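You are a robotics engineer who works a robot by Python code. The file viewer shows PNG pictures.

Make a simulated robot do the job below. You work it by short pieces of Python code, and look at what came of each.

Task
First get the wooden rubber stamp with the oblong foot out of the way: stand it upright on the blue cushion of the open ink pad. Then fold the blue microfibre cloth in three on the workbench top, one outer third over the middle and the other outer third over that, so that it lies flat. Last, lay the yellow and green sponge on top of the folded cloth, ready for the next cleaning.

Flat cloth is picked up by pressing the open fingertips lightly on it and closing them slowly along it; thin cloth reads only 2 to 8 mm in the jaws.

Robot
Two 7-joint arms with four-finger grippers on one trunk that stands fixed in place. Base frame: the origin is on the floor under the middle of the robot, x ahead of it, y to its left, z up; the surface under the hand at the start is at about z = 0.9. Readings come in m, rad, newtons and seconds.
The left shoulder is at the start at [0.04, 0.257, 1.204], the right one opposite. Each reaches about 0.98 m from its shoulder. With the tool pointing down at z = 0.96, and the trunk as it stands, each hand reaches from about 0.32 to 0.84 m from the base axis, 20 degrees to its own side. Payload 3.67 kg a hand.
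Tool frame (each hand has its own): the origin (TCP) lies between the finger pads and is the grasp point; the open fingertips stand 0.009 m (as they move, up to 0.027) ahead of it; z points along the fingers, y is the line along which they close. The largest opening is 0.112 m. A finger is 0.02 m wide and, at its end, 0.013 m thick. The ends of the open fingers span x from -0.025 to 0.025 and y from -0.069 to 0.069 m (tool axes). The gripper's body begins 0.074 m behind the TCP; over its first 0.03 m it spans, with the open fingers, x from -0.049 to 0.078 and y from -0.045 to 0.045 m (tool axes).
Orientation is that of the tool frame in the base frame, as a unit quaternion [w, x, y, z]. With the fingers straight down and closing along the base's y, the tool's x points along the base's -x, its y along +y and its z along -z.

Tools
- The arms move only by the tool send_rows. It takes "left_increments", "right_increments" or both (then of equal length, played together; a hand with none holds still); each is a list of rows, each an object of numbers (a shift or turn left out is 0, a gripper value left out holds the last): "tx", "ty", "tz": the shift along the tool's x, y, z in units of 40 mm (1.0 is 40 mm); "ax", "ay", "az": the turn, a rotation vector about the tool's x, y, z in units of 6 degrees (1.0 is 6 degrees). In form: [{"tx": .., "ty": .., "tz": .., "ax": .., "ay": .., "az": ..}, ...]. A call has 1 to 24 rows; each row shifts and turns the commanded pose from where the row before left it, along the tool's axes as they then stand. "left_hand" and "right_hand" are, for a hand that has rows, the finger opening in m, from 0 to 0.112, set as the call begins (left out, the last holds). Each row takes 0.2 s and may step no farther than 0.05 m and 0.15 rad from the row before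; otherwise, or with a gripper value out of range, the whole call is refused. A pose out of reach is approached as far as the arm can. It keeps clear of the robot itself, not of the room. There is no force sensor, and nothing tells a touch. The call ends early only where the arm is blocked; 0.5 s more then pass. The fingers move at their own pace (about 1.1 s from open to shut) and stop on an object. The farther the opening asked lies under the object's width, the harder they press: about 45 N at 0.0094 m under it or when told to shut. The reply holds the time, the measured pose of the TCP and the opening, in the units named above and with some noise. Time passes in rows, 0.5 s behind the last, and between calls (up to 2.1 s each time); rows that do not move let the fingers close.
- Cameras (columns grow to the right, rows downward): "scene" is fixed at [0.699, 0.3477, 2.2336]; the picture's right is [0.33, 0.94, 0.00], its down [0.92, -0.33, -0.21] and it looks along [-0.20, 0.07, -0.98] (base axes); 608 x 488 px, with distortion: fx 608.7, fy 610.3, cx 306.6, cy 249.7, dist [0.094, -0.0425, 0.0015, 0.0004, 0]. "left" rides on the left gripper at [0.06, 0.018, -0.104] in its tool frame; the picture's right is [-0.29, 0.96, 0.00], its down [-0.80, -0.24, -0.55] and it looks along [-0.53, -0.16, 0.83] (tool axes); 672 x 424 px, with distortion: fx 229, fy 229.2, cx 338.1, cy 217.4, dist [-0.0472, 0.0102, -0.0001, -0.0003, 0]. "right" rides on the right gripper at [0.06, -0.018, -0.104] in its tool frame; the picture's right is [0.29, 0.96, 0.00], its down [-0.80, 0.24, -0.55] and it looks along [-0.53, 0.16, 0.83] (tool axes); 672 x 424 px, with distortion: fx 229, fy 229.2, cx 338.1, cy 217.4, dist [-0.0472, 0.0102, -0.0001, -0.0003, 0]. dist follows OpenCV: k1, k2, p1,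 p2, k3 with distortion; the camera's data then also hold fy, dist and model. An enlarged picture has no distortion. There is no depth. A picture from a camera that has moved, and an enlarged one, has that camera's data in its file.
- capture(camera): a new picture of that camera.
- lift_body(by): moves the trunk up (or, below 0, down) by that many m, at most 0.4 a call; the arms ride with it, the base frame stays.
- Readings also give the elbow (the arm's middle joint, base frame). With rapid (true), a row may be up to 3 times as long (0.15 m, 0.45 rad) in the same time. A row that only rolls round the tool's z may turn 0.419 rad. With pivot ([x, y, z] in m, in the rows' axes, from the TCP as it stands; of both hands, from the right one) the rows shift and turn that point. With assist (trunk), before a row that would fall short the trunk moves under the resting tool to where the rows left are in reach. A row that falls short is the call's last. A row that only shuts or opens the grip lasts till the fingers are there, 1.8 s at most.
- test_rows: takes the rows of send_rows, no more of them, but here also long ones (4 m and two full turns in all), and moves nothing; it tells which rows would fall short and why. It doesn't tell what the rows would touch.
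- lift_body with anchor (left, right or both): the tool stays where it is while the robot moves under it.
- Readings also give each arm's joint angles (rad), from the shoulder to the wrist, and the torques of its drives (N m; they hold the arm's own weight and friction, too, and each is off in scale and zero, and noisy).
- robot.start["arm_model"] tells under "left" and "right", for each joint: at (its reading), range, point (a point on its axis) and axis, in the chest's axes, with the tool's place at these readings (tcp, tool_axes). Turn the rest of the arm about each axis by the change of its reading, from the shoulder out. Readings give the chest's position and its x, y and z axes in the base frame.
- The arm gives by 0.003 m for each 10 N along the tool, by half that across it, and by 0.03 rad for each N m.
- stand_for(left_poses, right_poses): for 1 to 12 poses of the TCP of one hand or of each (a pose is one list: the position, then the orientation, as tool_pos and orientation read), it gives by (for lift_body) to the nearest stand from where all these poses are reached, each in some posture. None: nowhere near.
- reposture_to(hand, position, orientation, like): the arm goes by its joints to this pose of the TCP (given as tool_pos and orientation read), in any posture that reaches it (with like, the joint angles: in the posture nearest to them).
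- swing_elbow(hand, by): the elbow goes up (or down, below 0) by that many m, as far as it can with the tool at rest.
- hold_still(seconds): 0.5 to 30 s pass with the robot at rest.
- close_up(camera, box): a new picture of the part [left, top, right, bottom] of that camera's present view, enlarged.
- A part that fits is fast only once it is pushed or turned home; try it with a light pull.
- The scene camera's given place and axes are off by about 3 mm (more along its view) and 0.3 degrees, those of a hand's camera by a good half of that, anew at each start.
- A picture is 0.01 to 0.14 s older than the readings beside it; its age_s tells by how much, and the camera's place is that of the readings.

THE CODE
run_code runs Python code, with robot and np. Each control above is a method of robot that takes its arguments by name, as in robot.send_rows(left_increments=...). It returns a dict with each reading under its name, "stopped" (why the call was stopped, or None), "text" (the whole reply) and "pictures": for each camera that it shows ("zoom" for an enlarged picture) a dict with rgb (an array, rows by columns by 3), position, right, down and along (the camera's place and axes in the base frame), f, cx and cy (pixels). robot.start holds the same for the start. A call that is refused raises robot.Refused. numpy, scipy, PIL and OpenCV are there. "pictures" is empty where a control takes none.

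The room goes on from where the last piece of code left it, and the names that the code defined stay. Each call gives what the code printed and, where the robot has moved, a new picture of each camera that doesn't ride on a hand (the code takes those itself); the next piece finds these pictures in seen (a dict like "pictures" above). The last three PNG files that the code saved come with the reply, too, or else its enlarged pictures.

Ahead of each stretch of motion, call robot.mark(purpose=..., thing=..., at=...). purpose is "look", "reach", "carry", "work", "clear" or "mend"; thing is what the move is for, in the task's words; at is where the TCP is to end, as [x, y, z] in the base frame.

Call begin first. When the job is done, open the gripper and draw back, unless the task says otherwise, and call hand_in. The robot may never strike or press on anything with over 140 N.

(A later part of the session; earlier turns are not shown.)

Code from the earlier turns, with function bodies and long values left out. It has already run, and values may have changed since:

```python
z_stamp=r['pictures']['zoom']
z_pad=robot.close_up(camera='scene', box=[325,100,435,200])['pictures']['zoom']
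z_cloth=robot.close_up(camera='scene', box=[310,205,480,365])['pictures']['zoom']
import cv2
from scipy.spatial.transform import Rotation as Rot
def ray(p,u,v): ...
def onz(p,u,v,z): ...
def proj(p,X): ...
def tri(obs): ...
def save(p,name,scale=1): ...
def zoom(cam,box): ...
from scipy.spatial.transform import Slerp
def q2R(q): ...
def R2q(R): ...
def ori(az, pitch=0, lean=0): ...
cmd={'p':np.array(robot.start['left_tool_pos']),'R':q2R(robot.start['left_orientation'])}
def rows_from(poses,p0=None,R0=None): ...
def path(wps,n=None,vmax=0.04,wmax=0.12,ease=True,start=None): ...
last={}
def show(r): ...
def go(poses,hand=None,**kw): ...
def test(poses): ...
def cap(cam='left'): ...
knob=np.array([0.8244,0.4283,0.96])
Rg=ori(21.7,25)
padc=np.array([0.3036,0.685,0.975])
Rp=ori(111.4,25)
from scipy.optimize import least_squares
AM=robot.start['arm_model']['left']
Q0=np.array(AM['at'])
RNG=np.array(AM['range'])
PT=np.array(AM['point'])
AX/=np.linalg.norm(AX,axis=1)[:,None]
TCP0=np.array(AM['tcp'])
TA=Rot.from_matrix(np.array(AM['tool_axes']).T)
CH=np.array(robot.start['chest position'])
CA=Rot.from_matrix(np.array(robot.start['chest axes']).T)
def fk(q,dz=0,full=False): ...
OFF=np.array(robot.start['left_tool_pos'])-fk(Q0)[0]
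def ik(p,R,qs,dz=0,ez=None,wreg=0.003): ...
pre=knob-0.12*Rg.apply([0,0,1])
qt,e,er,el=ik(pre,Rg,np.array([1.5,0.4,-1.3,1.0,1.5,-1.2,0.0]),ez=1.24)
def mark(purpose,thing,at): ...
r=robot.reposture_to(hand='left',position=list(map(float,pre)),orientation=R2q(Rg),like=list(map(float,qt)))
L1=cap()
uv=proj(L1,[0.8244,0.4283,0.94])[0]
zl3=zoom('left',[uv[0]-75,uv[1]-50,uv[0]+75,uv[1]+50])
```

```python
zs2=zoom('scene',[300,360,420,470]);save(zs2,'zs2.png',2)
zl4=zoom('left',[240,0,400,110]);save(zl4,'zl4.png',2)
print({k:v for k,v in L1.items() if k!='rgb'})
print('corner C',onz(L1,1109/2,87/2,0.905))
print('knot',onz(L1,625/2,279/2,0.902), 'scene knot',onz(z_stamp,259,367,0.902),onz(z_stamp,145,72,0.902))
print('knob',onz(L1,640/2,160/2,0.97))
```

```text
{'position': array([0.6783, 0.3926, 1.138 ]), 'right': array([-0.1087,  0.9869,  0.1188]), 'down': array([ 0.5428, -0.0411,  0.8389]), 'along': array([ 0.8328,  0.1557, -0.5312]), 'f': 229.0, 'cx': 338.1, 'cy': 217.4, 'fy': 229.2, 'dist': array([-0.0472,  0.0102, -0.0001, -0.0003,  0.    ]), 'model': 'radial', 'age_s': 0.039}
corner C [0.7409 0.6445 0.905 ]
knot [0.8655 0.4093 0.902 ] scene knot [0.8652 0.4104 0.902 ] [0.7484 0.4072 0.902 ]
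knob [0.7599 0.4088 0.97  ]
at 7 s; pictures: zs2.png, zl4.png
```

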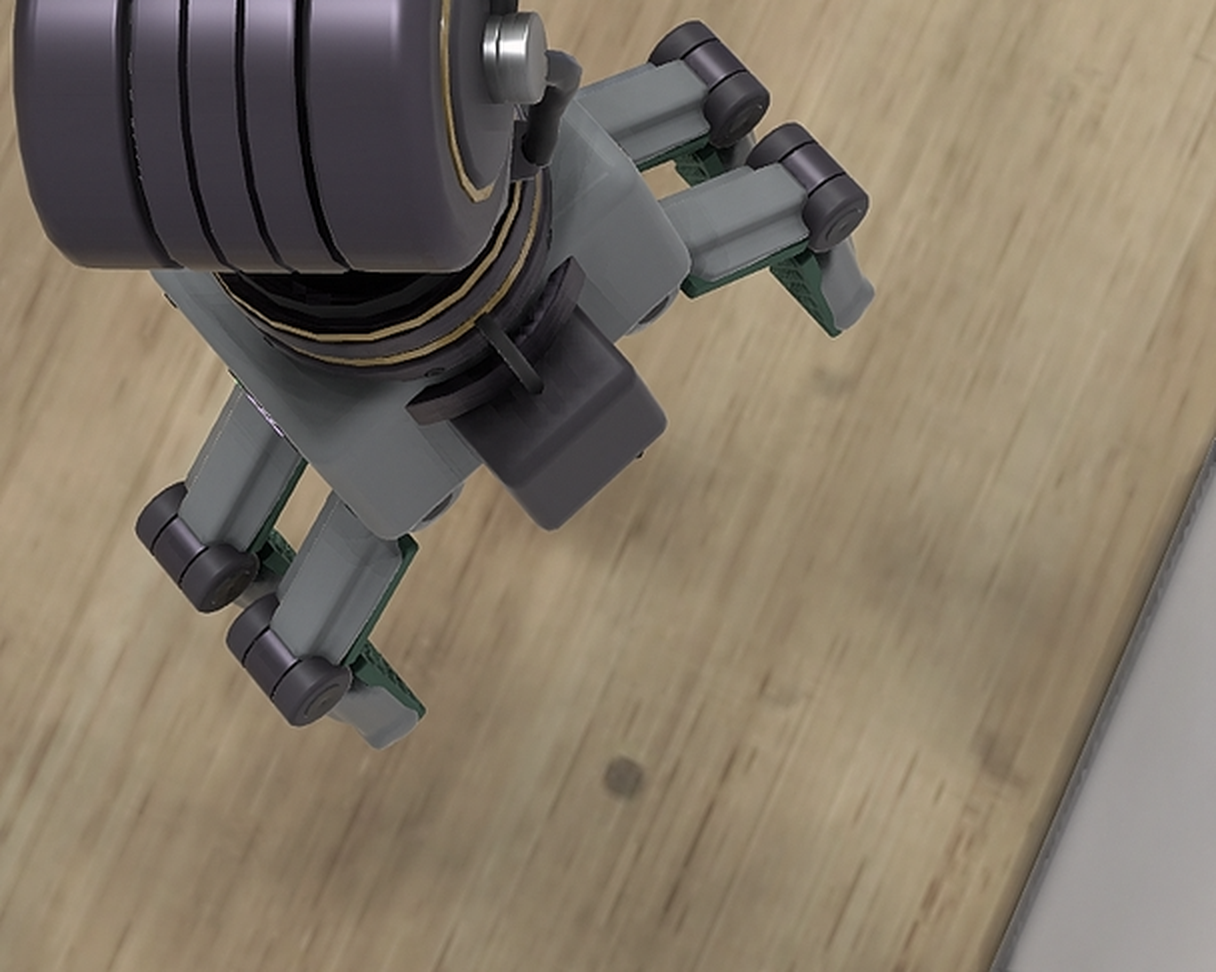

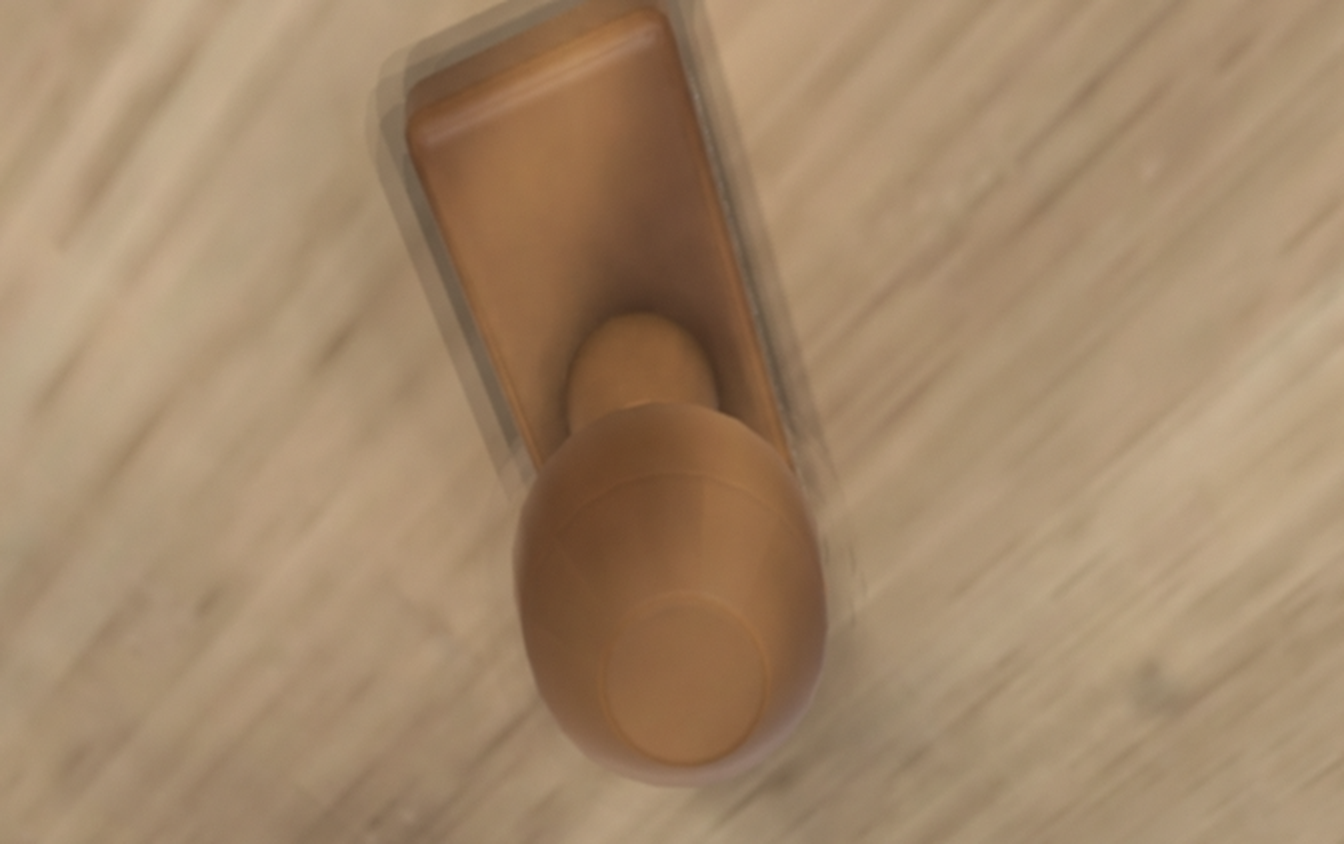

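```python
zr3=zoom('right',[385,265,465,330]);save(zr3,'zr3.png',2)
print(zl4['f'],zl4['cx'],zl4['cy'])
for z in (0.92,0.925,0.93):
    a=onz(zl4,405/2,118/2,z);b=onz(zl4,665/2,8/2,z);c=onz(zl4,538/2,470/2,z);d=onz(zl4,795/2,470/2,z)
    print(z,a,b,c,d,np.linalg.norm(a-b),np.degrees(np.arctan2(*(c-a)[[1,0]])),np.degrees(np.arctan2(*(d-b)[[1,0]])))
for z in (0.96,0.97,0.98,0.99):
    print(z,onz(zl4,685/2,677/2,z),np.linalg.norm(onz(zl4,605/2,680/2,z)-onz(zl4,765/2,680/2,z)),np.linalg.norm(onz(z_stamp,260,260,z)-onz(z_stamp,303,260,z)))
```

```text
819.4 403.5 810.2
0.92 [0.7376 0.3846 0.92  ] [0.7274 0.4102 0.92  ] [0.7681 0.3969 0.92  ] [0.7663 0.4271 0.92  ] 0.027580882974694926 21.96746813233447 23.429859100843487
0.925 [0.7363 0.3848 0.925 ] [0.7263 0.4098 0.925 ] [0.7661 0.3968 0.925 ] [0.7643 0.4263 0.925 ] 0.02694829391564226 21.967468132334307 23.42985910084343
0.93 [0.7349 0.385  0.93  ] [0.7252 0.4094 0.93  ] [0.764  0.3967 0.93  ] [0.7623 0.4255 0.93  ] 0.026315704856589656 21.967468132334325 23.429859100843373
0.96 [0.7702 0.411  0.96  ] 0.017019851250209068 0.015699706002461466
0.97 [0.7651 0.41   0.97  ] 0.016063679831658035 0.015576435697793847
0.98 [0.7599 0.409  0.98  ] 0.015107508413106884 0.015453165393126281
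0.99 [0.7548 0.4079 0.99  ] 0.014151336994555851 0.015329895088458752
at 7 s; pictures: zr3.png
```

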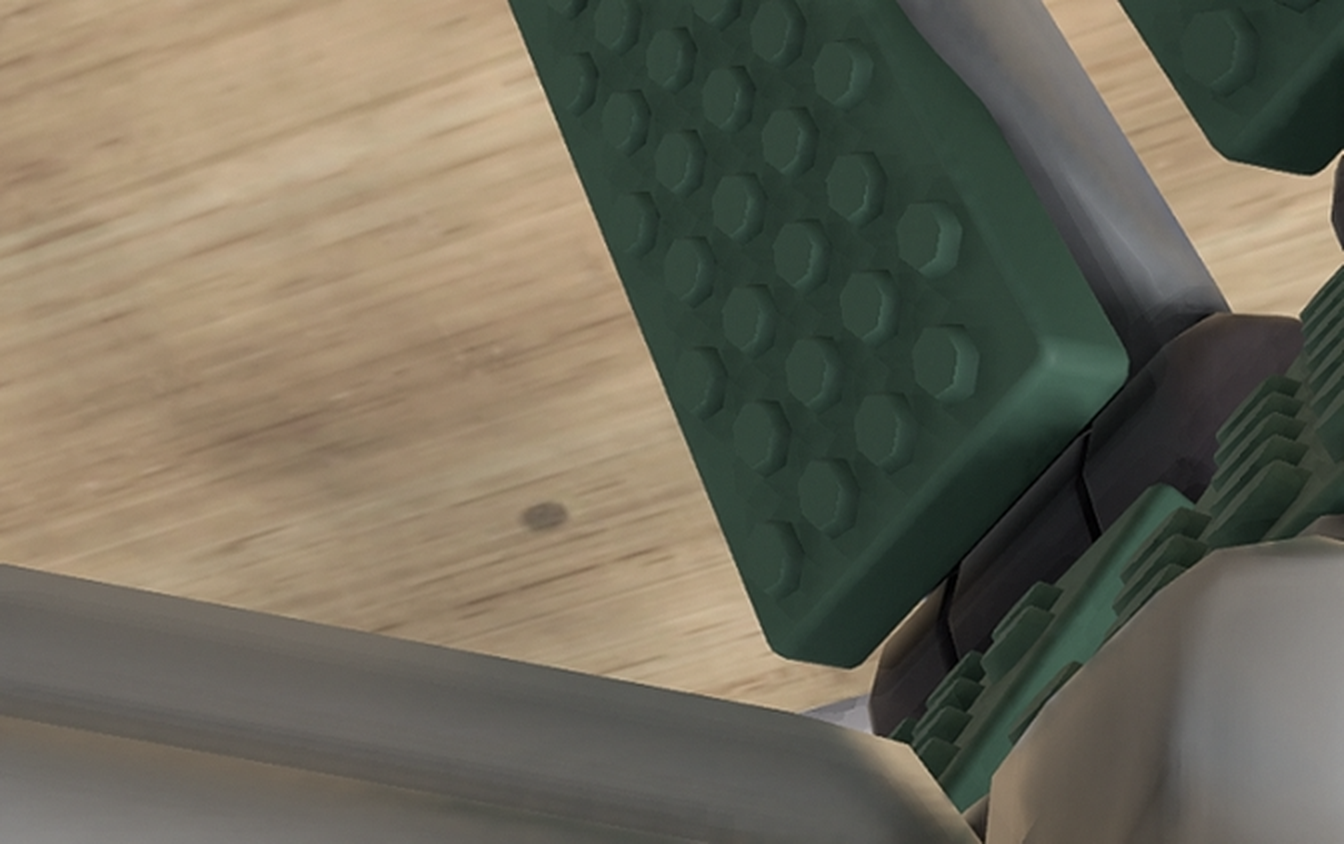

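```python
for uv in [(650,403),(670,472)]:
    o,d=ray(zl4,uv[0]/2,uv[1]/2)
    for rr in (0.014,0.0155):
        t=(0.7598-rr*0.98-o[0])/d[0];print(uv,rr,o+t*d)
knob=np.array([0.7598,0.409,0.968])
Rg=ori(22.3,4)
ps=path([(knob+[0.001,0,0.045],ori(22.3,9)),(knob,Rg)],n=8)
t=test(ps)
if 'every row' in t['text']:
    mark('reach','wooden rubber stamp',knob)
    go(ps,hand=0.07)
    L2=cap();save(L2,'l2.png',2)
    zl5=zoom('left',[240,110,460,270]);save(zl5,'zl5.png',2)
```

```text
(650, 403) 0.014 [0.7461 0.4067 0.9584]
(650, 403) 0.0155 [0.7446 0.4064 0.9623]
(670, 472) 0.014 [0.7461 0.4076 0.9722]
(670, 472) 0.0155 [0.7446 0.4073 0.9758]
every row is in reach
t 8.9 stopped None pos [0.7604 0.4091 0.9677] err mm [ 0.6  0.1 -0.3] rot err deg [0.02 0.03 0.1 ] w 0.0698
   q [1.541, 0.642, -1.531, 0.824, 1.497, -1.508, 0.571] tau [32.63, 0.41, 7.86, 0.78, -0.05, 0.23, 0.08] elbow [0.3371, 0.441, 1.1976] chest z 1.2034
at 9 s; pictures: scene, l2.png, zl5.png
```

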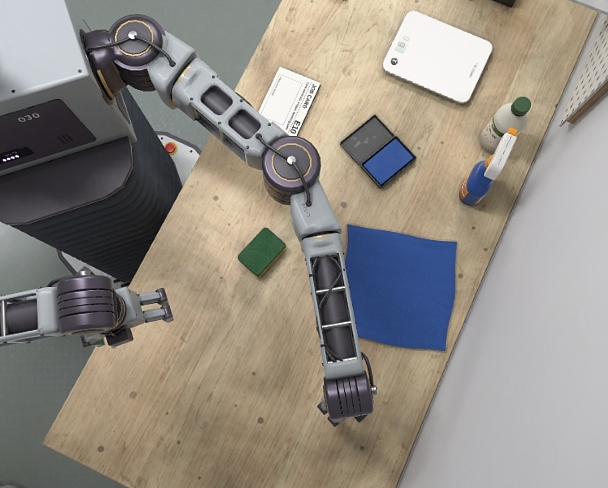

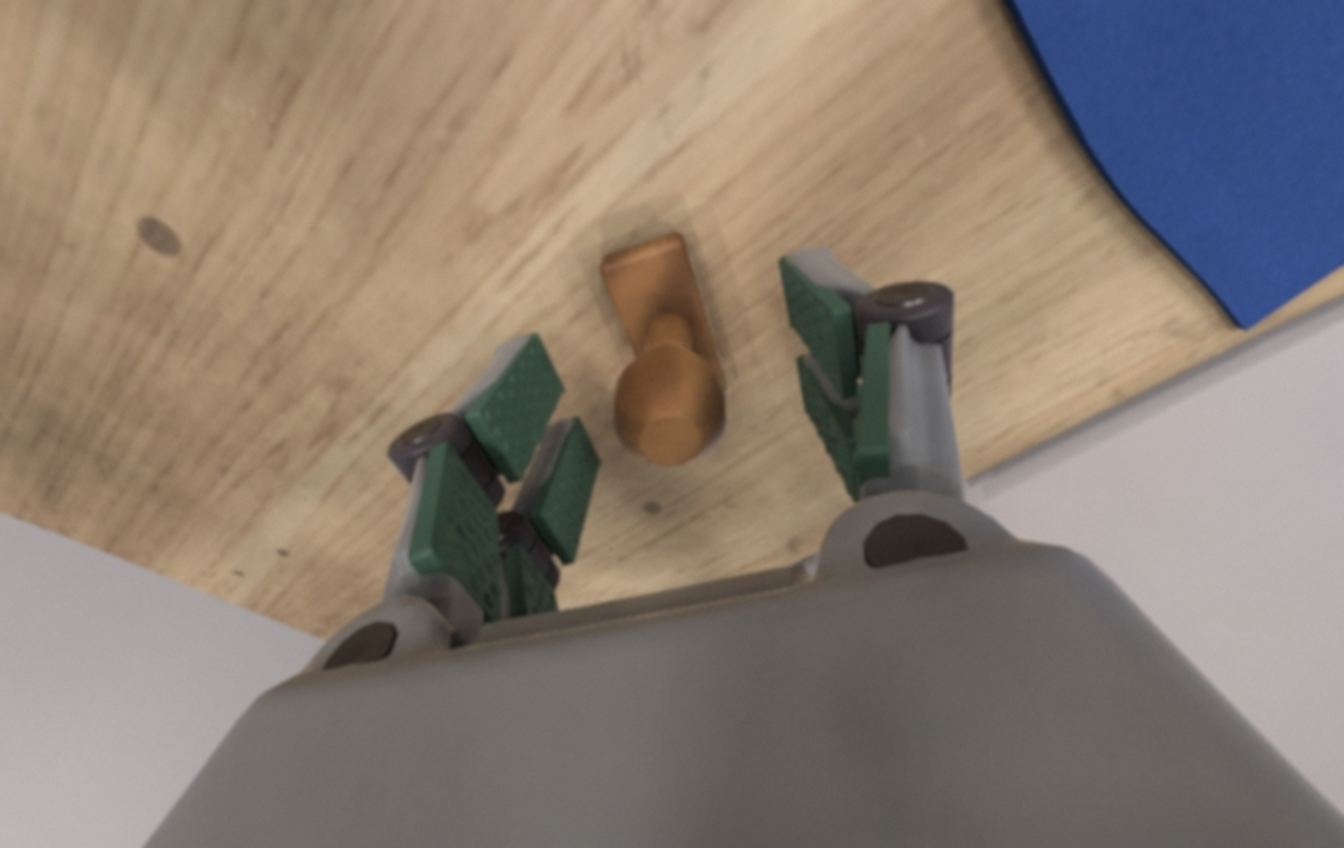

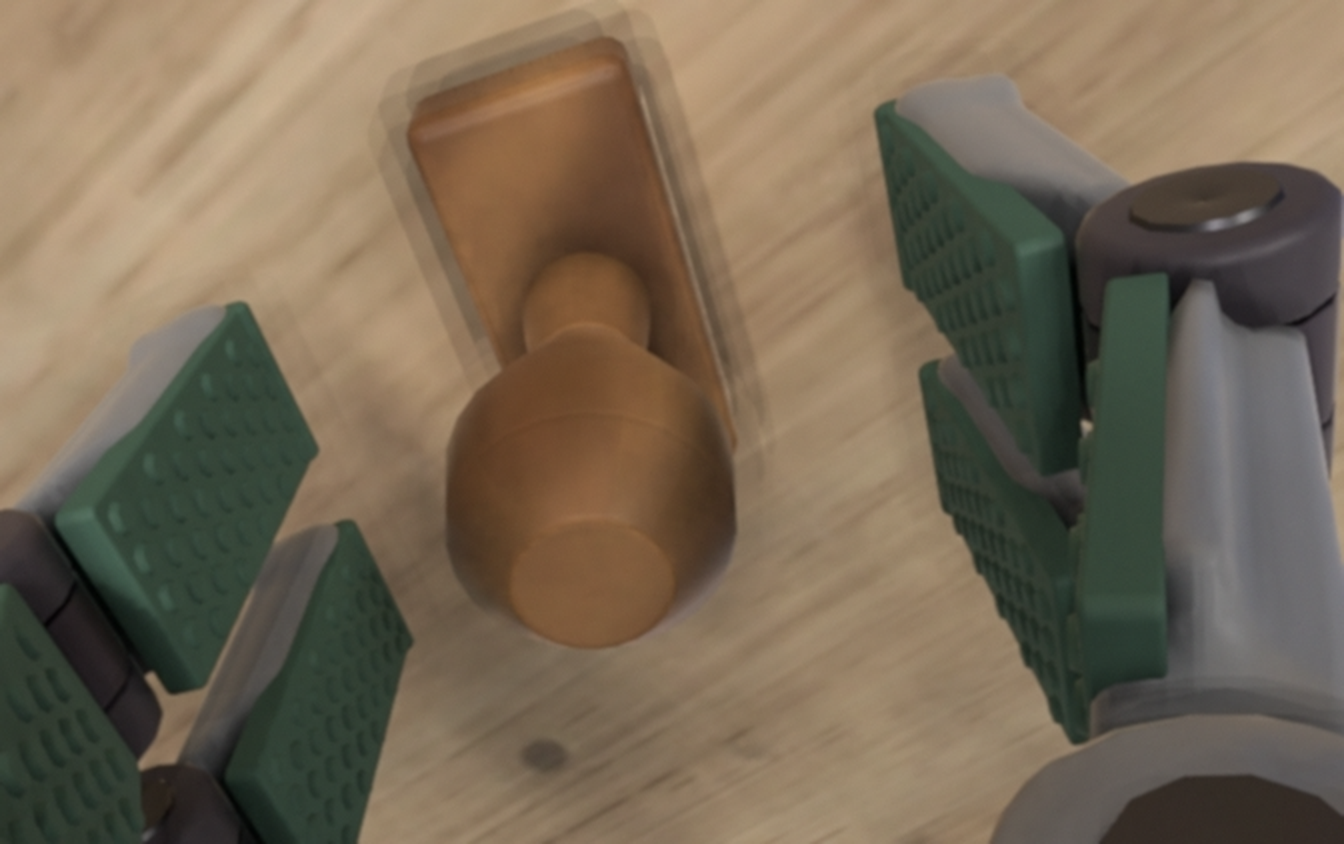

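```python
def z2(p,u,v,s=2): return (p,(u+0.5)/s-0.5,(v+0.5)/s-0.5)
def toolray(p,u,v,r):
    o,d=ray(p,u,v);R=q2R(r['left_orientation']);P=np.array(r['left_tool_pos'])
    return R.inv().apply(o-P),R.inv().apply(d)
# nominal camera in the tool frame
def toolcam(p):
    q=dict(p);al=np.array([-0.53,-0.16,0.83]);R=q2R(last['r']['left_orientation']);P=np.array(last['r']['left_tool_pos'])
    q['position']=R.inv().apply(np.array(p['position'])-P)
    for k in ('right','down','along'): q[k]=R.inv().apply(p[k])
    return q
tc=toolcam(zl5);print(tc['position'],tc['right'],tc['down'],tc['along'])
def onplane(p,u,v,ax,val):
    o,d=ray(p,u,v);return o+d*(val-o[ax])/d[ax]
for uv,y in [((246,302),-0.035),((319,452),-0.035),((355,520),-0.035),((413,641),-0.035),((875,110),0.035),((903,285),0.035),((919,370),0.035),((943,505),0.035)]:
    print(uv,onplane(*z2(tc,*uv),1,y))
print('x=.025:',onplane(*z2(tc,246,302),0,0.025),onplane(*z2(tc,875,110),0,0.025))
tl=toolcam(L2)
print('open:',onplane(*z2(tl,456,375),0,0.025),onplane(*z2(tl,879,249),0,0.025),onplane(*z2(tl,456,375),1,-0.056),onplane(*z2(tl,879,249),1,0.056))
print('knob top',tri([z2(zl4,685,677),z2(zl5,592,584)]),onz(*z2(zl5,592,584),0.979),np.linalg.norm(onz(*z2(zl5,510,584),0.979)-onz(*z2(zl5,675,584),0.979)))
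print('foot',onz(*z2(zl5,409,122),0.922),onz(*z2(zl5,625,42),0.922),onz(*z2(zl5,737,440),0.922))
print('knot',tri([z2(zl5,544,756),z2(zl3,496,509),(z_stamp,259,367),z2(zr3,544,516)]))
```

```text
[ 0.0611  0.0206 -0.1048] [-0.2893  0.9572  0.0004] [-0.7979 -0.241  -0.5526] [-0.5289 -0.1603  0.8334]
(246, 302) [ 0.0246 -0.035   0.0289]
(319, 452) [ 0.004  -0.035   0.0287]
(355, 520) [-0.007  -0.035   0.0294]
(413, 641) [-0.0276 -0.035   0.029 ]
(875, 110) [ 0.0334  0.035  -0.0032]
(903, 285) [ 0.0175  0.035  -0.0021]
(919, 370) [ 0.0093  0.035  -0.003 ]
(943, 505) [-0.0054  0.035  -0.0037]
x=.025: [ 0.025  -0.0344  0.0276] [0.025  0.0394 0.0276]
open: [ 0.025  -0.0556  0.0114] [0.025  0.0611 0.0116] [ 0.0248 -0.056   0.012 ] [ 0.0295  0.056  -0.0029]
knob top (array([0.7634, 0.4096, 0.9733]), [2.2402856593750653e-05, 2.240285659368511e-05]) [0.7589 0.4092 0.979 ] 0.01572827034040783
foot [0.735  0.3856 0.922 ] [0.7237 0.4104 0.922 ] [0.7755 0.4321 0.922 ]
knot (array([0.8658, 0.4095, 0.9024]), [0.0020799190828881976, 0.0004665822509954661, 0.0010990270075194558, 0.003221816249926154])
at 9 s; pictures: none, as the robot has not moved
```

```python
mark('reach','wooden rubber stamp',knob)
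go([(cmd['p'],cmd['R'])],hand=0.024)
L3=cap();save(L3,'l3.png',2)
zl6=zoom('left',[240,110,460,270]);save(zl6,'zl6.png',2)
z_pad2=zoom('scene',[325,100,435,200])
Rp=ori(111.4+0.6,4)
above=np.array([0.3036,0.685,1.025])
ps=path([(knob+[-0.012,0.003,0.05],ori(24,4)),(np.array([0.53,0.56,1.05]),ori(68,4)),(above,Rp)],vmax=0.042)
print(len(ps));test(ps)
```

```text
t 9.6 stopped None pos [0.7609 0.4087 0.9676] err mm [ 1.1 -0.3 -0.4] rot err deg [-0.22  0.1  -0.05] w 0.0301
   q [1.539, 0.637, -1.529, 0.813, 1.499, -1.51, 0.565] tau [32.57, 0.71, 7.58, 0.61, -0.12, 0.22, 0.08] elbow [0.3422, 0.4414, 1.1957] chest z 1.2034
17
every row is in reach
at 10 s; pictures: scene, l3.png, zl6.png
```

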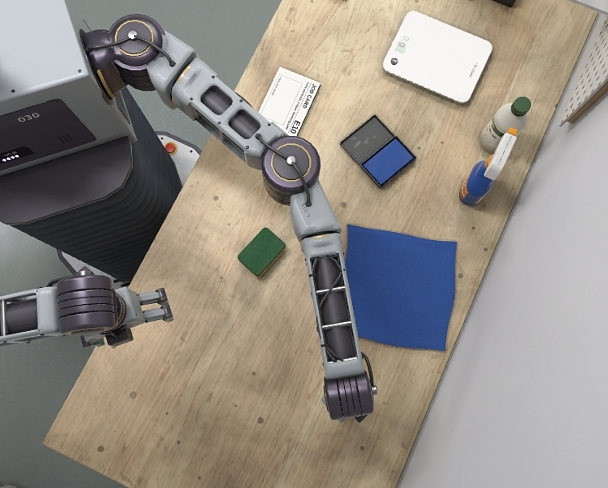

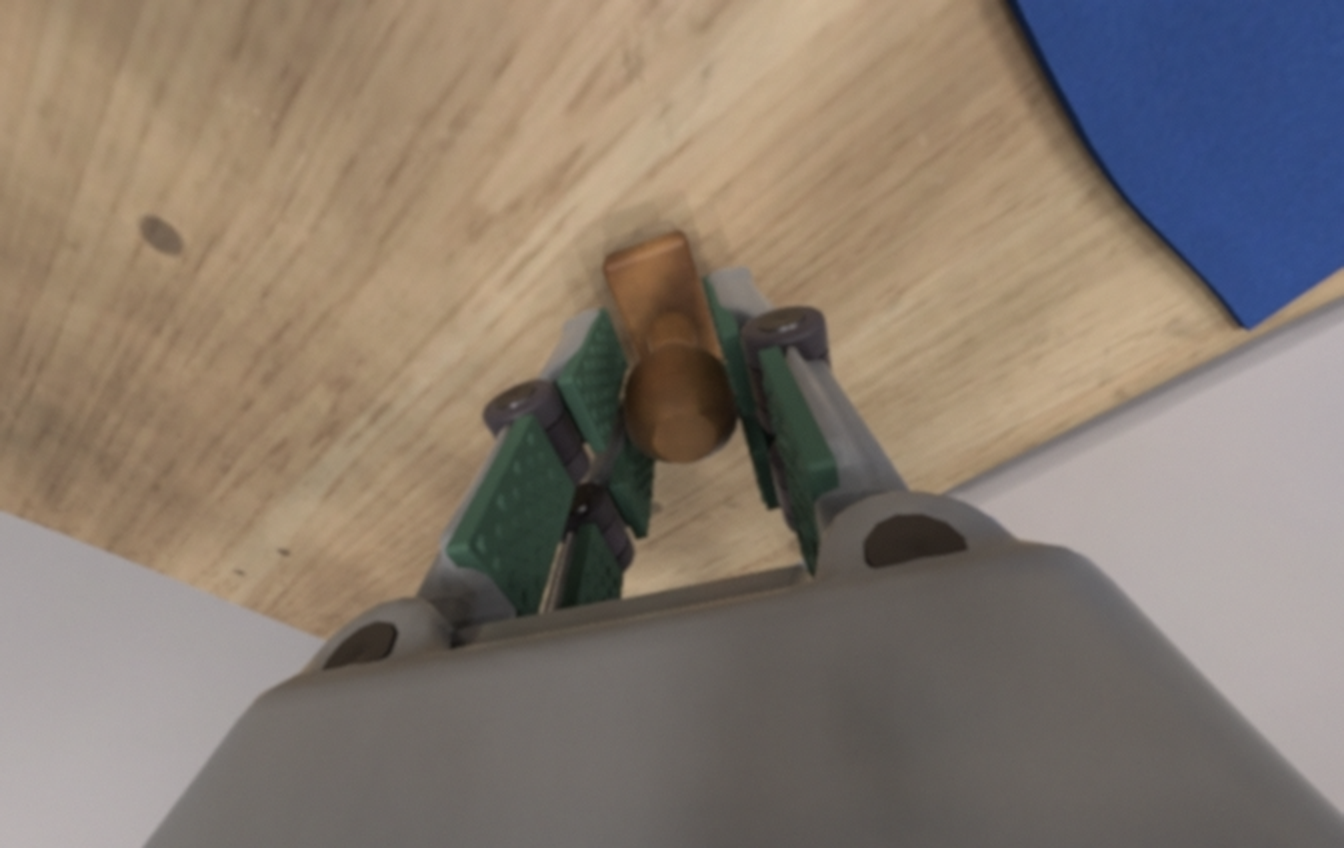

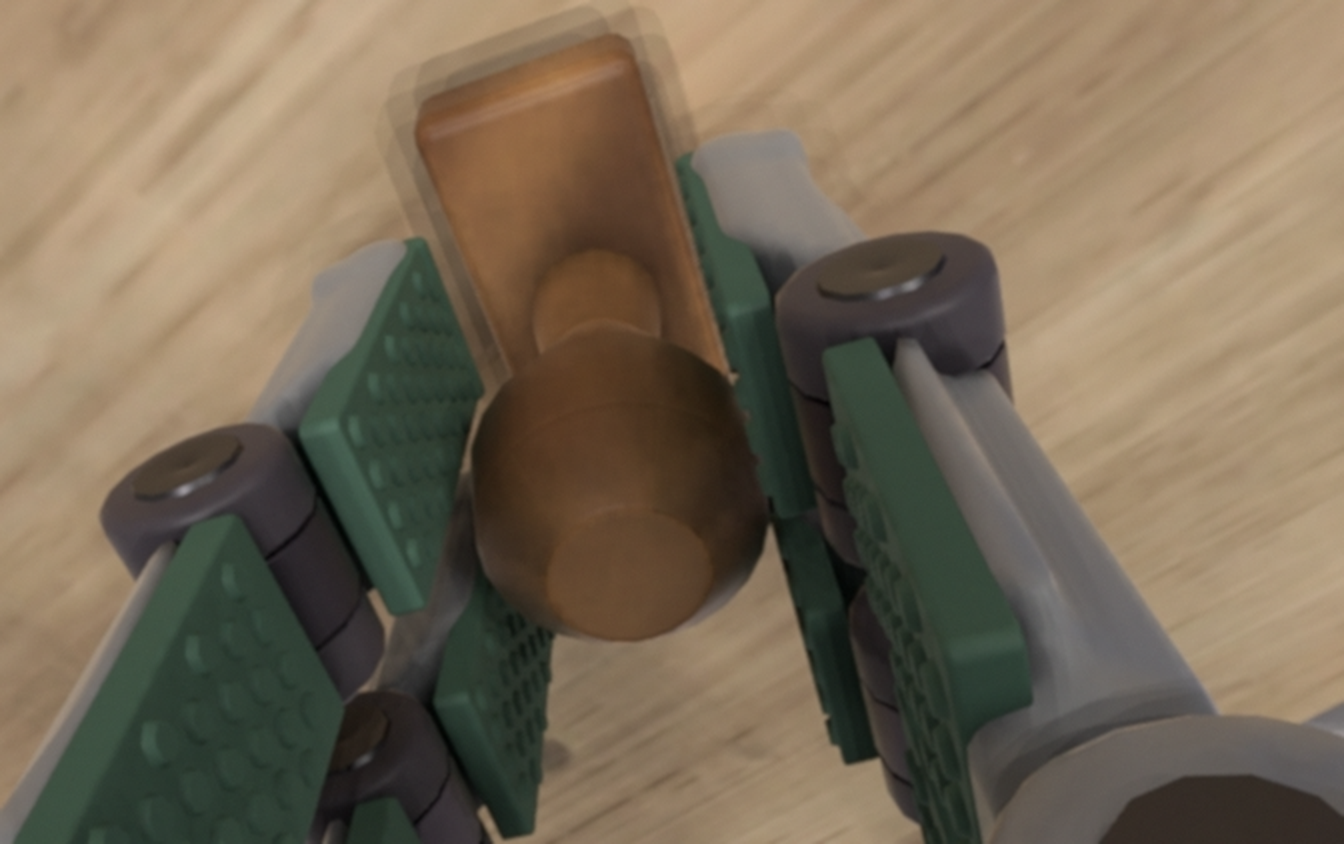

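```python
tc=toolcam(zl6)
print('tips w=.03:',onplane(*z2(tc,421,238),0,0.0245),onplane(*z2(tc,675,162),0,0.0245))
above=np.array([0.3036,0.685,1.015])
ps=path([(knob+[-0.012,0.003,0.05],ori(24,4)),(np.array([0.53,0.56,1.045]),ori(68,4)),(above,Rp)],n=20)
mark('carry','wooden rubber stamp',above)
go(ps)
L4=cap();save(L4,'l4.png',2)
zl7=zoom('left',[220,60,460,220]);save(zl7,'zl7.png',2)
zl8=zoom('left',[240,110,460,270])
```

```text
tips w=.03: [ 0.0245 -0.0125  0.0329] [0.0245 0.0181 0.0322]
t 14.1 stopped None pos [0.3031 0.6856 1.0146] err mm [-0.5  0.6 -0.4] rot err deg [0.18 0.16 0.11] w 0.0301
   q [1.621, 2.028, -1.522, 1.902, 1.508, -1.684, 1.824] tau [3.26, -2.27, 10.41, 0.06, -0.03, -0.01, 0.06] elbow [-0.0872, 0.5869, 1.1991] chest z 1.2027
at 14 s; pictures: scene, l4.png, zl7.png
```

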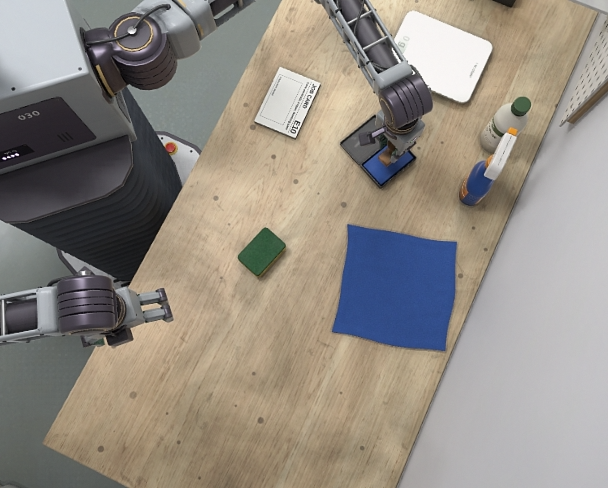

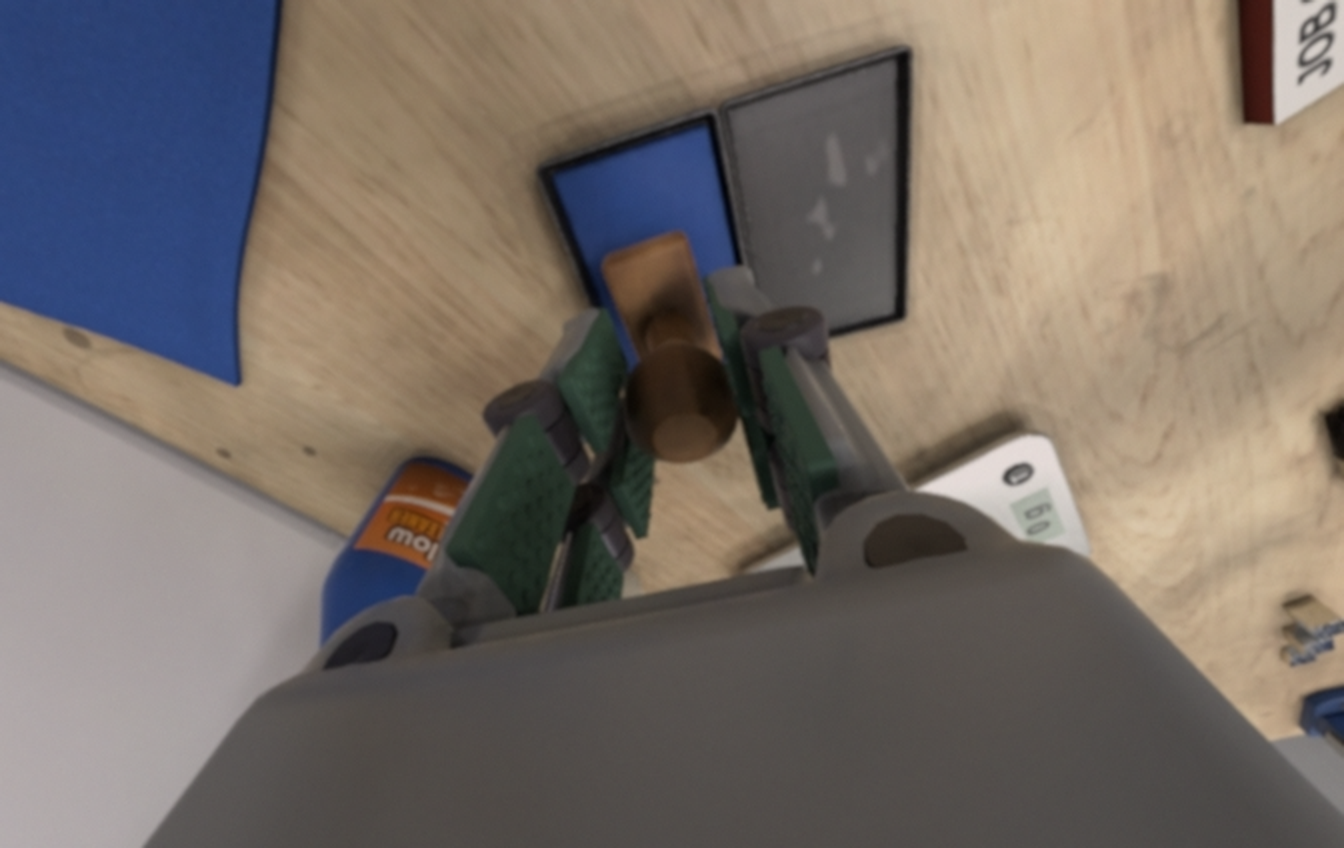

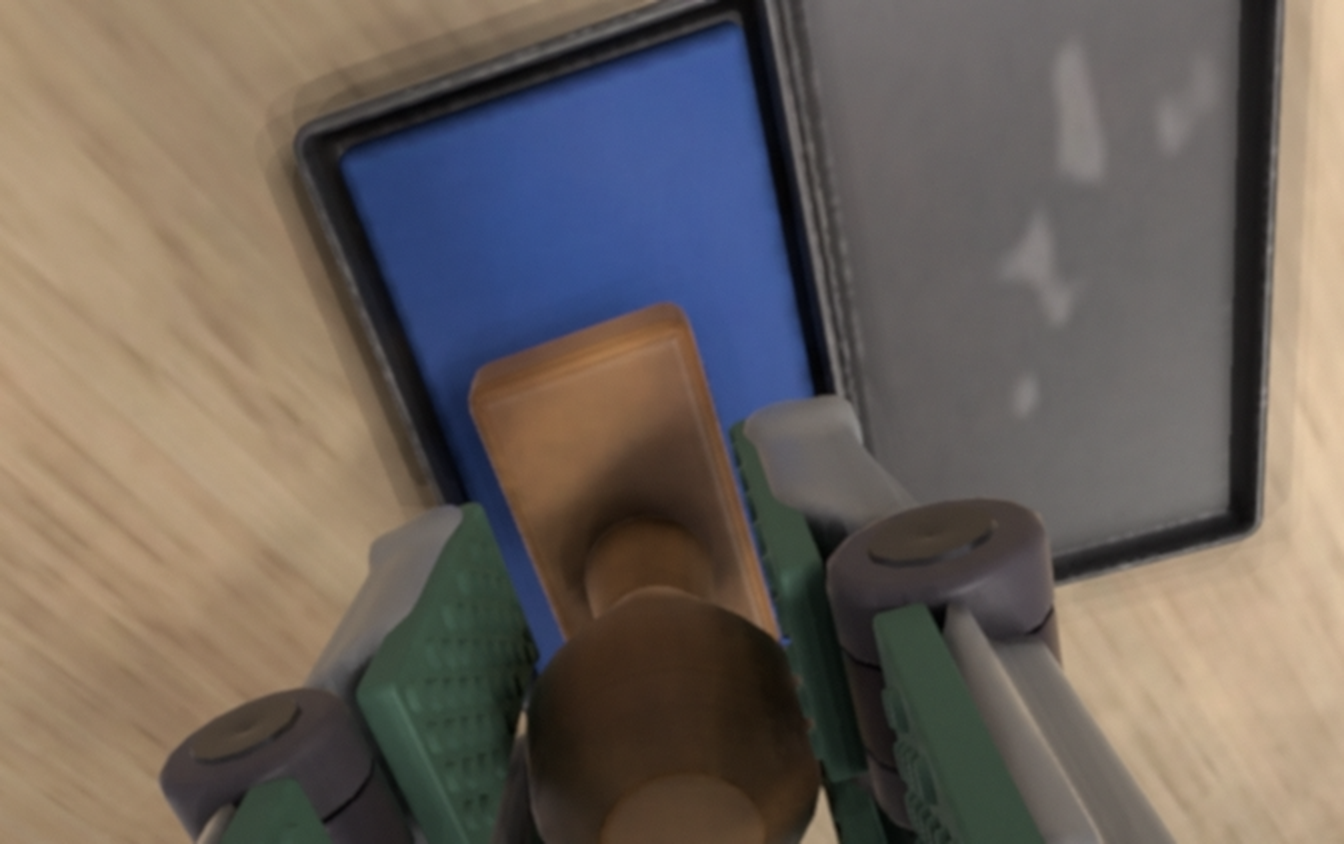

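```python
print(tri([z2(zl7,340,155),(z_pad,311,413)]),tri([z2(zl7,742,20),(z_pad,221,316)]))
print('rim',tri([z2(zl7,297,137),(z_pad,309,425)]))
print('lid corner',tri([z2(zl7,1260,533),(z_pad,279,70)]))
for z in (0.908,0.912,0.916):
    a=onz(*z2(zl7,340,155),z);b=onz(*z2(zl7,742,20),z)
    print(z,a,b,np.linalg.norm(a-b),np.linalg.norm(onz(z_pad,311,413,z)-onz(z_pad,221,316,z)))
print('lid stain',tri([z2(zl7,1025,396),(z_pad,275,179)]))
print('knots',tri([z2(L4,309,451),(z_cloth,542,70)]),tri([z2(L4,223,453),(z_cloth,578,135)]),tri([z2(L4,78,337),(z_cloth,503,215)]))
za=zoom('left',[600,270,672,380]);save(za,'za.png')
zb=zoom('scene',[245,60,335,145]);save(zb,'zb.png')
zc=zoom('scene',[325,100,435,200]);save(zc,'zc.png')
```

```text
(array([0.3501, 0.6494, 0.9107]), [0.0010900242248881485, 0.0010900242248876953]) (array([0.2925, 0.6265, 0.9141]), [0.0007319937540289867, 0.0007319937540289659])
rim (array([0.3557, 0.6467, 0.9125]), [0.00043996292057327084, 0.000439962920573149])
lid corner (array([0.1834, 0.6973, 0.906 ]), [0.0011411395061977651, 0.0011411395061977057])
0.908 [0.3504 0.6487 0.908 ] [0.2916 0.6262 0.908 ] 0.06303240838194323 0.06268651607273086
0.912 [0.3496 0.6481 0.912 ] [0.2919 0.626  0.912 ] 0.06180669309984414 0.062497359415902974
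0.916 [0.3488 0.6475 0.916 ] [0.2922 0.6258 0.916 ] 0.060580977817745074 0.06230820275907526
lid stain (array([0.2187, 0.6883, 0.8602]), [0.00030091088405111274, 0.00030091088405110336])
knots (array([0.5102, 0.8104, 0.9005]), [0.0002797646541730252, 0.00027976465417343303]) (array([0.5643, 0.8161, 0.901 ]), [0.0003585229854796701, 0.0003585229854795897]) (array([0.6008, 0.7418, 0.9003]), [0.0003261525825364587, 0.0003261525825365369])
at 14 s; pictures: za.png, zb.png, zc.png
```

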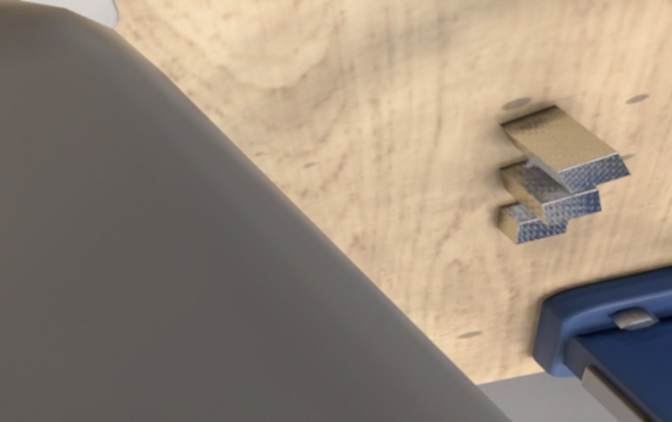

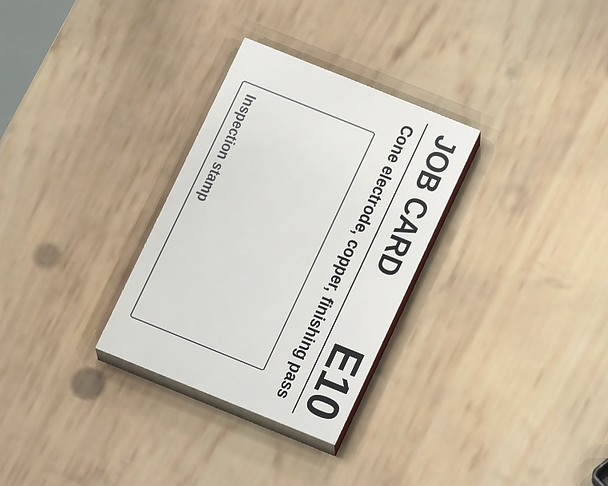

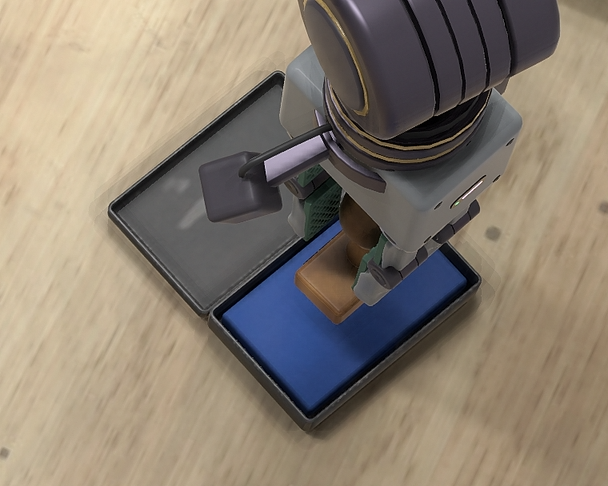

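```python
place=np.array([0.3030,0.6855,0.9772])
Rp2=ori(111.6,4,1.2)
mark('carry','wooden rubber stamp',place)
go([(cmd['p']+(place-cmd['p'])*s,Slerp([0,1],Rot.concatenate([Rp,Rp2]))(s)) for s in (0.2,0.5,0.75,0.92,1.0)])
zl9=zoom('left',[240,110,460,270]);save(zl9,'zl9.png',2)
zc=zoom('scene',[335,110,435,200]);save(zc,'zc.png',2)
```

```text
t 15.2 stopped None pos [0.301  0.6854 0.982 ] err mm [-2.  -0.1  4.8] rot err deg [ 0.11 -0.04 -0.11] w 0.0301
   q [1.587, 2.021, -1.578, 1.894, 1.501, -1.613, 1.817] tau [1.12, 0.44, 7.68, 0.7, 0.02, 0.17, 0.01] elbow [-0.0851, 0.5848, 1.2027] chest z 1.2032
at 15 s; pictures: scene, zl9.png, zc.png
```

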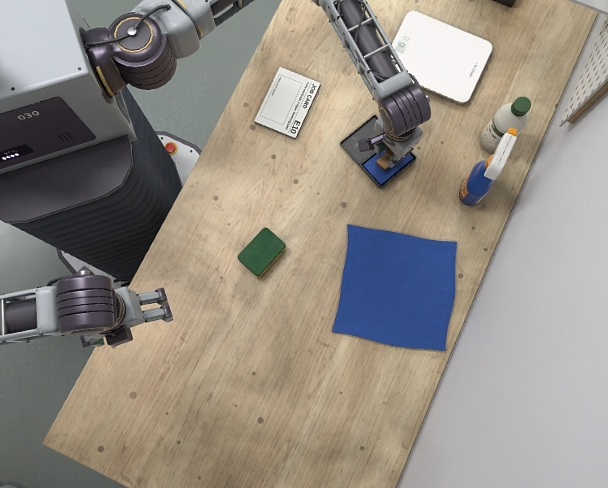

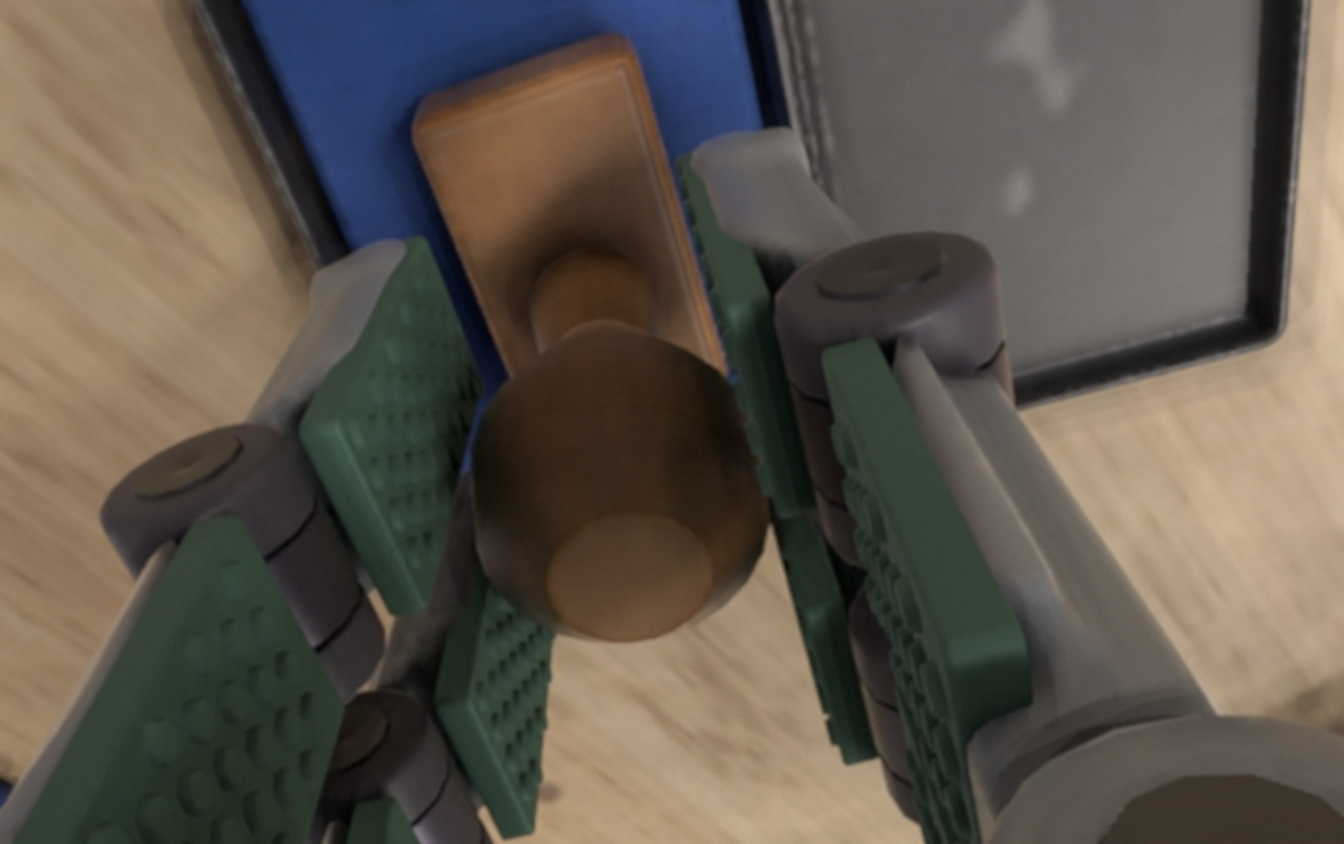

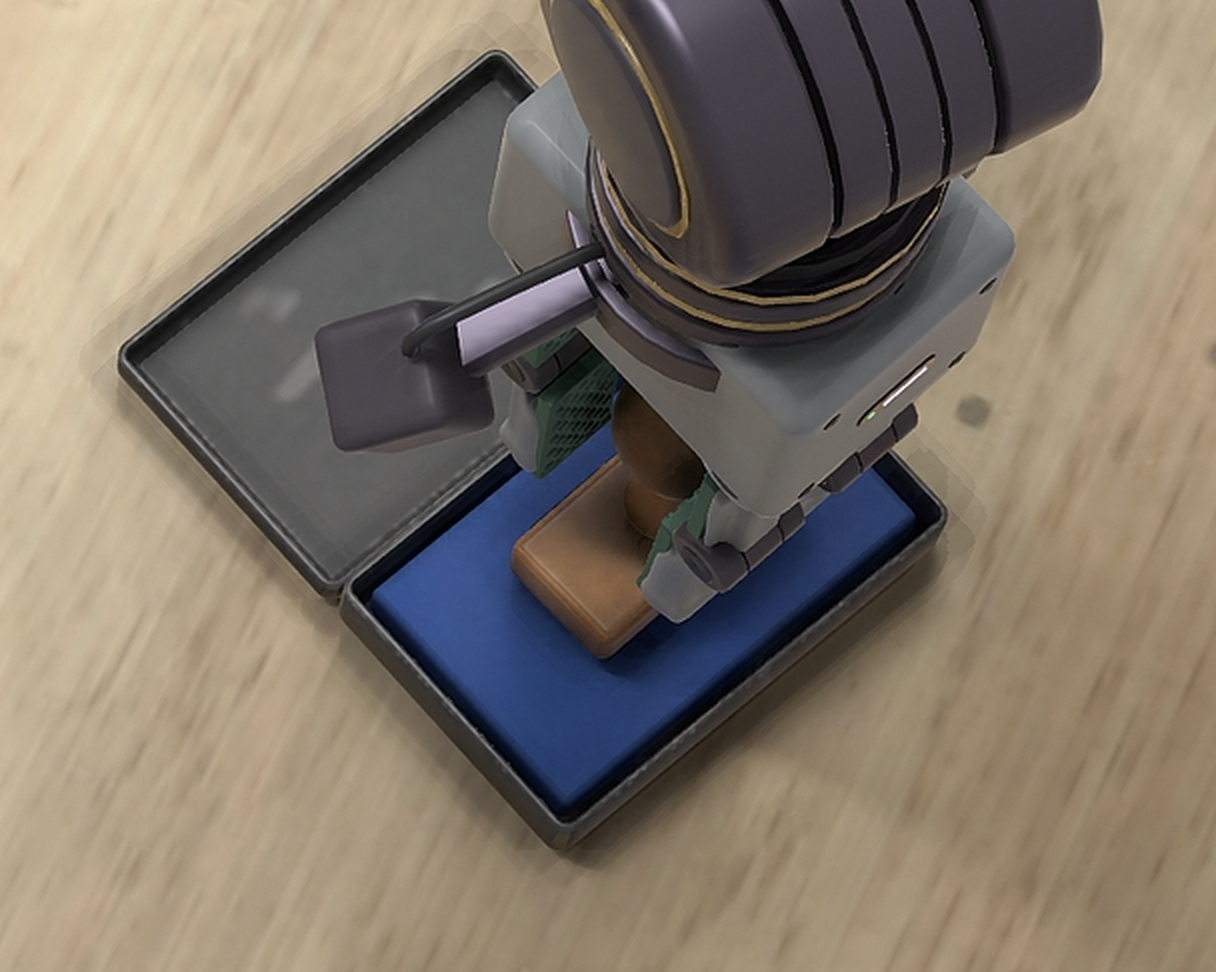

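```python
def cloth_mask(rgb):
    a=rgb.astype(float);m=((a[...,2]-a[...,0])>25)&(a[...,2]>a[...,1]*1.25)
    m=cv2.morphologyEx(m.astype(np.uint8),cv2.MORPH_CLOSE,np.ones((3,3),np.uint8))
    n,l,st,_=cv2.connectedComponentsWithStats(m);k=1+np.argmax(st[1:,4]);return (l==k).astype(np.uint8)
def outline(p,z=0.904):
    c=max(cv2.findContours(cloth_mask(p['rgb']),cv2.RETR_EXTERNAL,cv2.CHAIN_APPROX_NONE)[0],key=len)[:,0]
    return np.array([onz(p,u,v,z) for u,v in c])
zc0=zoom('scene',[310,205,480,365])
O=outline(zc0)
cs=[onz(zc0,*uv,0.904) for uv in [(161,58),(492,112),(456,442),(112,386)]]
A,B,Cc,D=cs
ctr=np.mean(cs,0);U=(B-A+Cc-D);U/=np.linalg.norm(U);V=np.array([U[1],-U[0],0])
print(ctr,U,V,np.degrees(np.arctan2(V[1],V[0])))
def uv_(P): P=np.atleast_2d(P)-ctr; return np.stack([P@U,P@V],1)
def W(u,v,z): return np.array([*(ctr+u*U+v*V)[:2],z])
print(uv_(np.array(cs)))
o=uv_(O)
for u in np.arange(-0.11,0.115,0.02):
    s=o[abs(o[:,0]-u)<0.002];s2=o[abs(o[:,1]-u)<0.002];print(round(u,3),'v',s[:,1].min().round(4),s[:,1].max().round(4),' | u',s2[:,0].min().round(4),s2[:,0].max().round(4))
def topview(p,z=0.904,half=0.17,px=0.0004,grid=True):
    n=int(2*half/px);g=(np.arange(n)-n/2+0.5)*px
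    uu,vv=np.meshgrid(g,g)
    P=ctr[None,None,:]+uu[...,None]*U+vv[...,None]*V;P[...,2]=z
    m=proj(p,P.reshape(-1,3)).reshape(n,n,2).astype(np.float32)
    im=cv2.remap(p['rgb'],m[...,0],m[...,1],cv2.INTER_CUBIC)
    if grid:
        for t in np.arange(-0.16,0.161,0.04):
            k=int(t/px+n/2)
            cv2.putText(im,'%d'%round(t*1000),(k-12,12),0,0.4,(255,0,0),1);cv2.putText(im,'%d'%round(t*1000),(2,k+4),0,0.4,(255,0,0),1)
            for t2 in np.arange(-0.16,0.161,0.04):
                cv2.drawMarker(im,(k,int(t2/px+n/2)),(255,255,0),cv2.MARKER_CROSS,5,1)
    return im
save(topview(zc0),'top.png')
ze=zoom('left',[0,60,200,200]);save(ze,'ze.png',2)
```

```text
[0.5746 0.5977 0.904 ] [0.4826 0.8758 0.    ] [ 0.8758 -0.4826  0.    ] -28.85767948650176
[[-0.1235 -0.1216]
 [ 0.1218 -0.1208]
 [ 0.1237  0.1208]
 [-0.1219  0.1216]]
-0.11 v -0.121 0.1206  | u -0.122 0.1223
-0.09 v -0.1203 0.1205  | u -0.1182 0.1225
-0.07 v -0.1201 0.1213  | u -0.1167 0.1238
-0.05 v -0.1206 0.1227  | u -0.1162 0.1256
-0.03 v -0.1209 0.125  | u -0.1169 0.1279
-0.01 v -0.1205 0.1271  | u -0.1176 0.1302
0.01 v -0.1193 0.128  | u -0.1173 0.1303
0.03 v -0.1178 0.1278  | u -0.1165 0.1286
0.05 v -0.1168 0.1262  | u -0.116 0.1259
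0.07 v -0.1166 0.1243  | u -0.1167 0.1239
0.09 v -0.1178 0.1224  | u -0.1187 0.1229
0.11 v -0.1199 0.1215  | u -0.121 0.1233
at 15 s; pictures: top.png, ze.png
```

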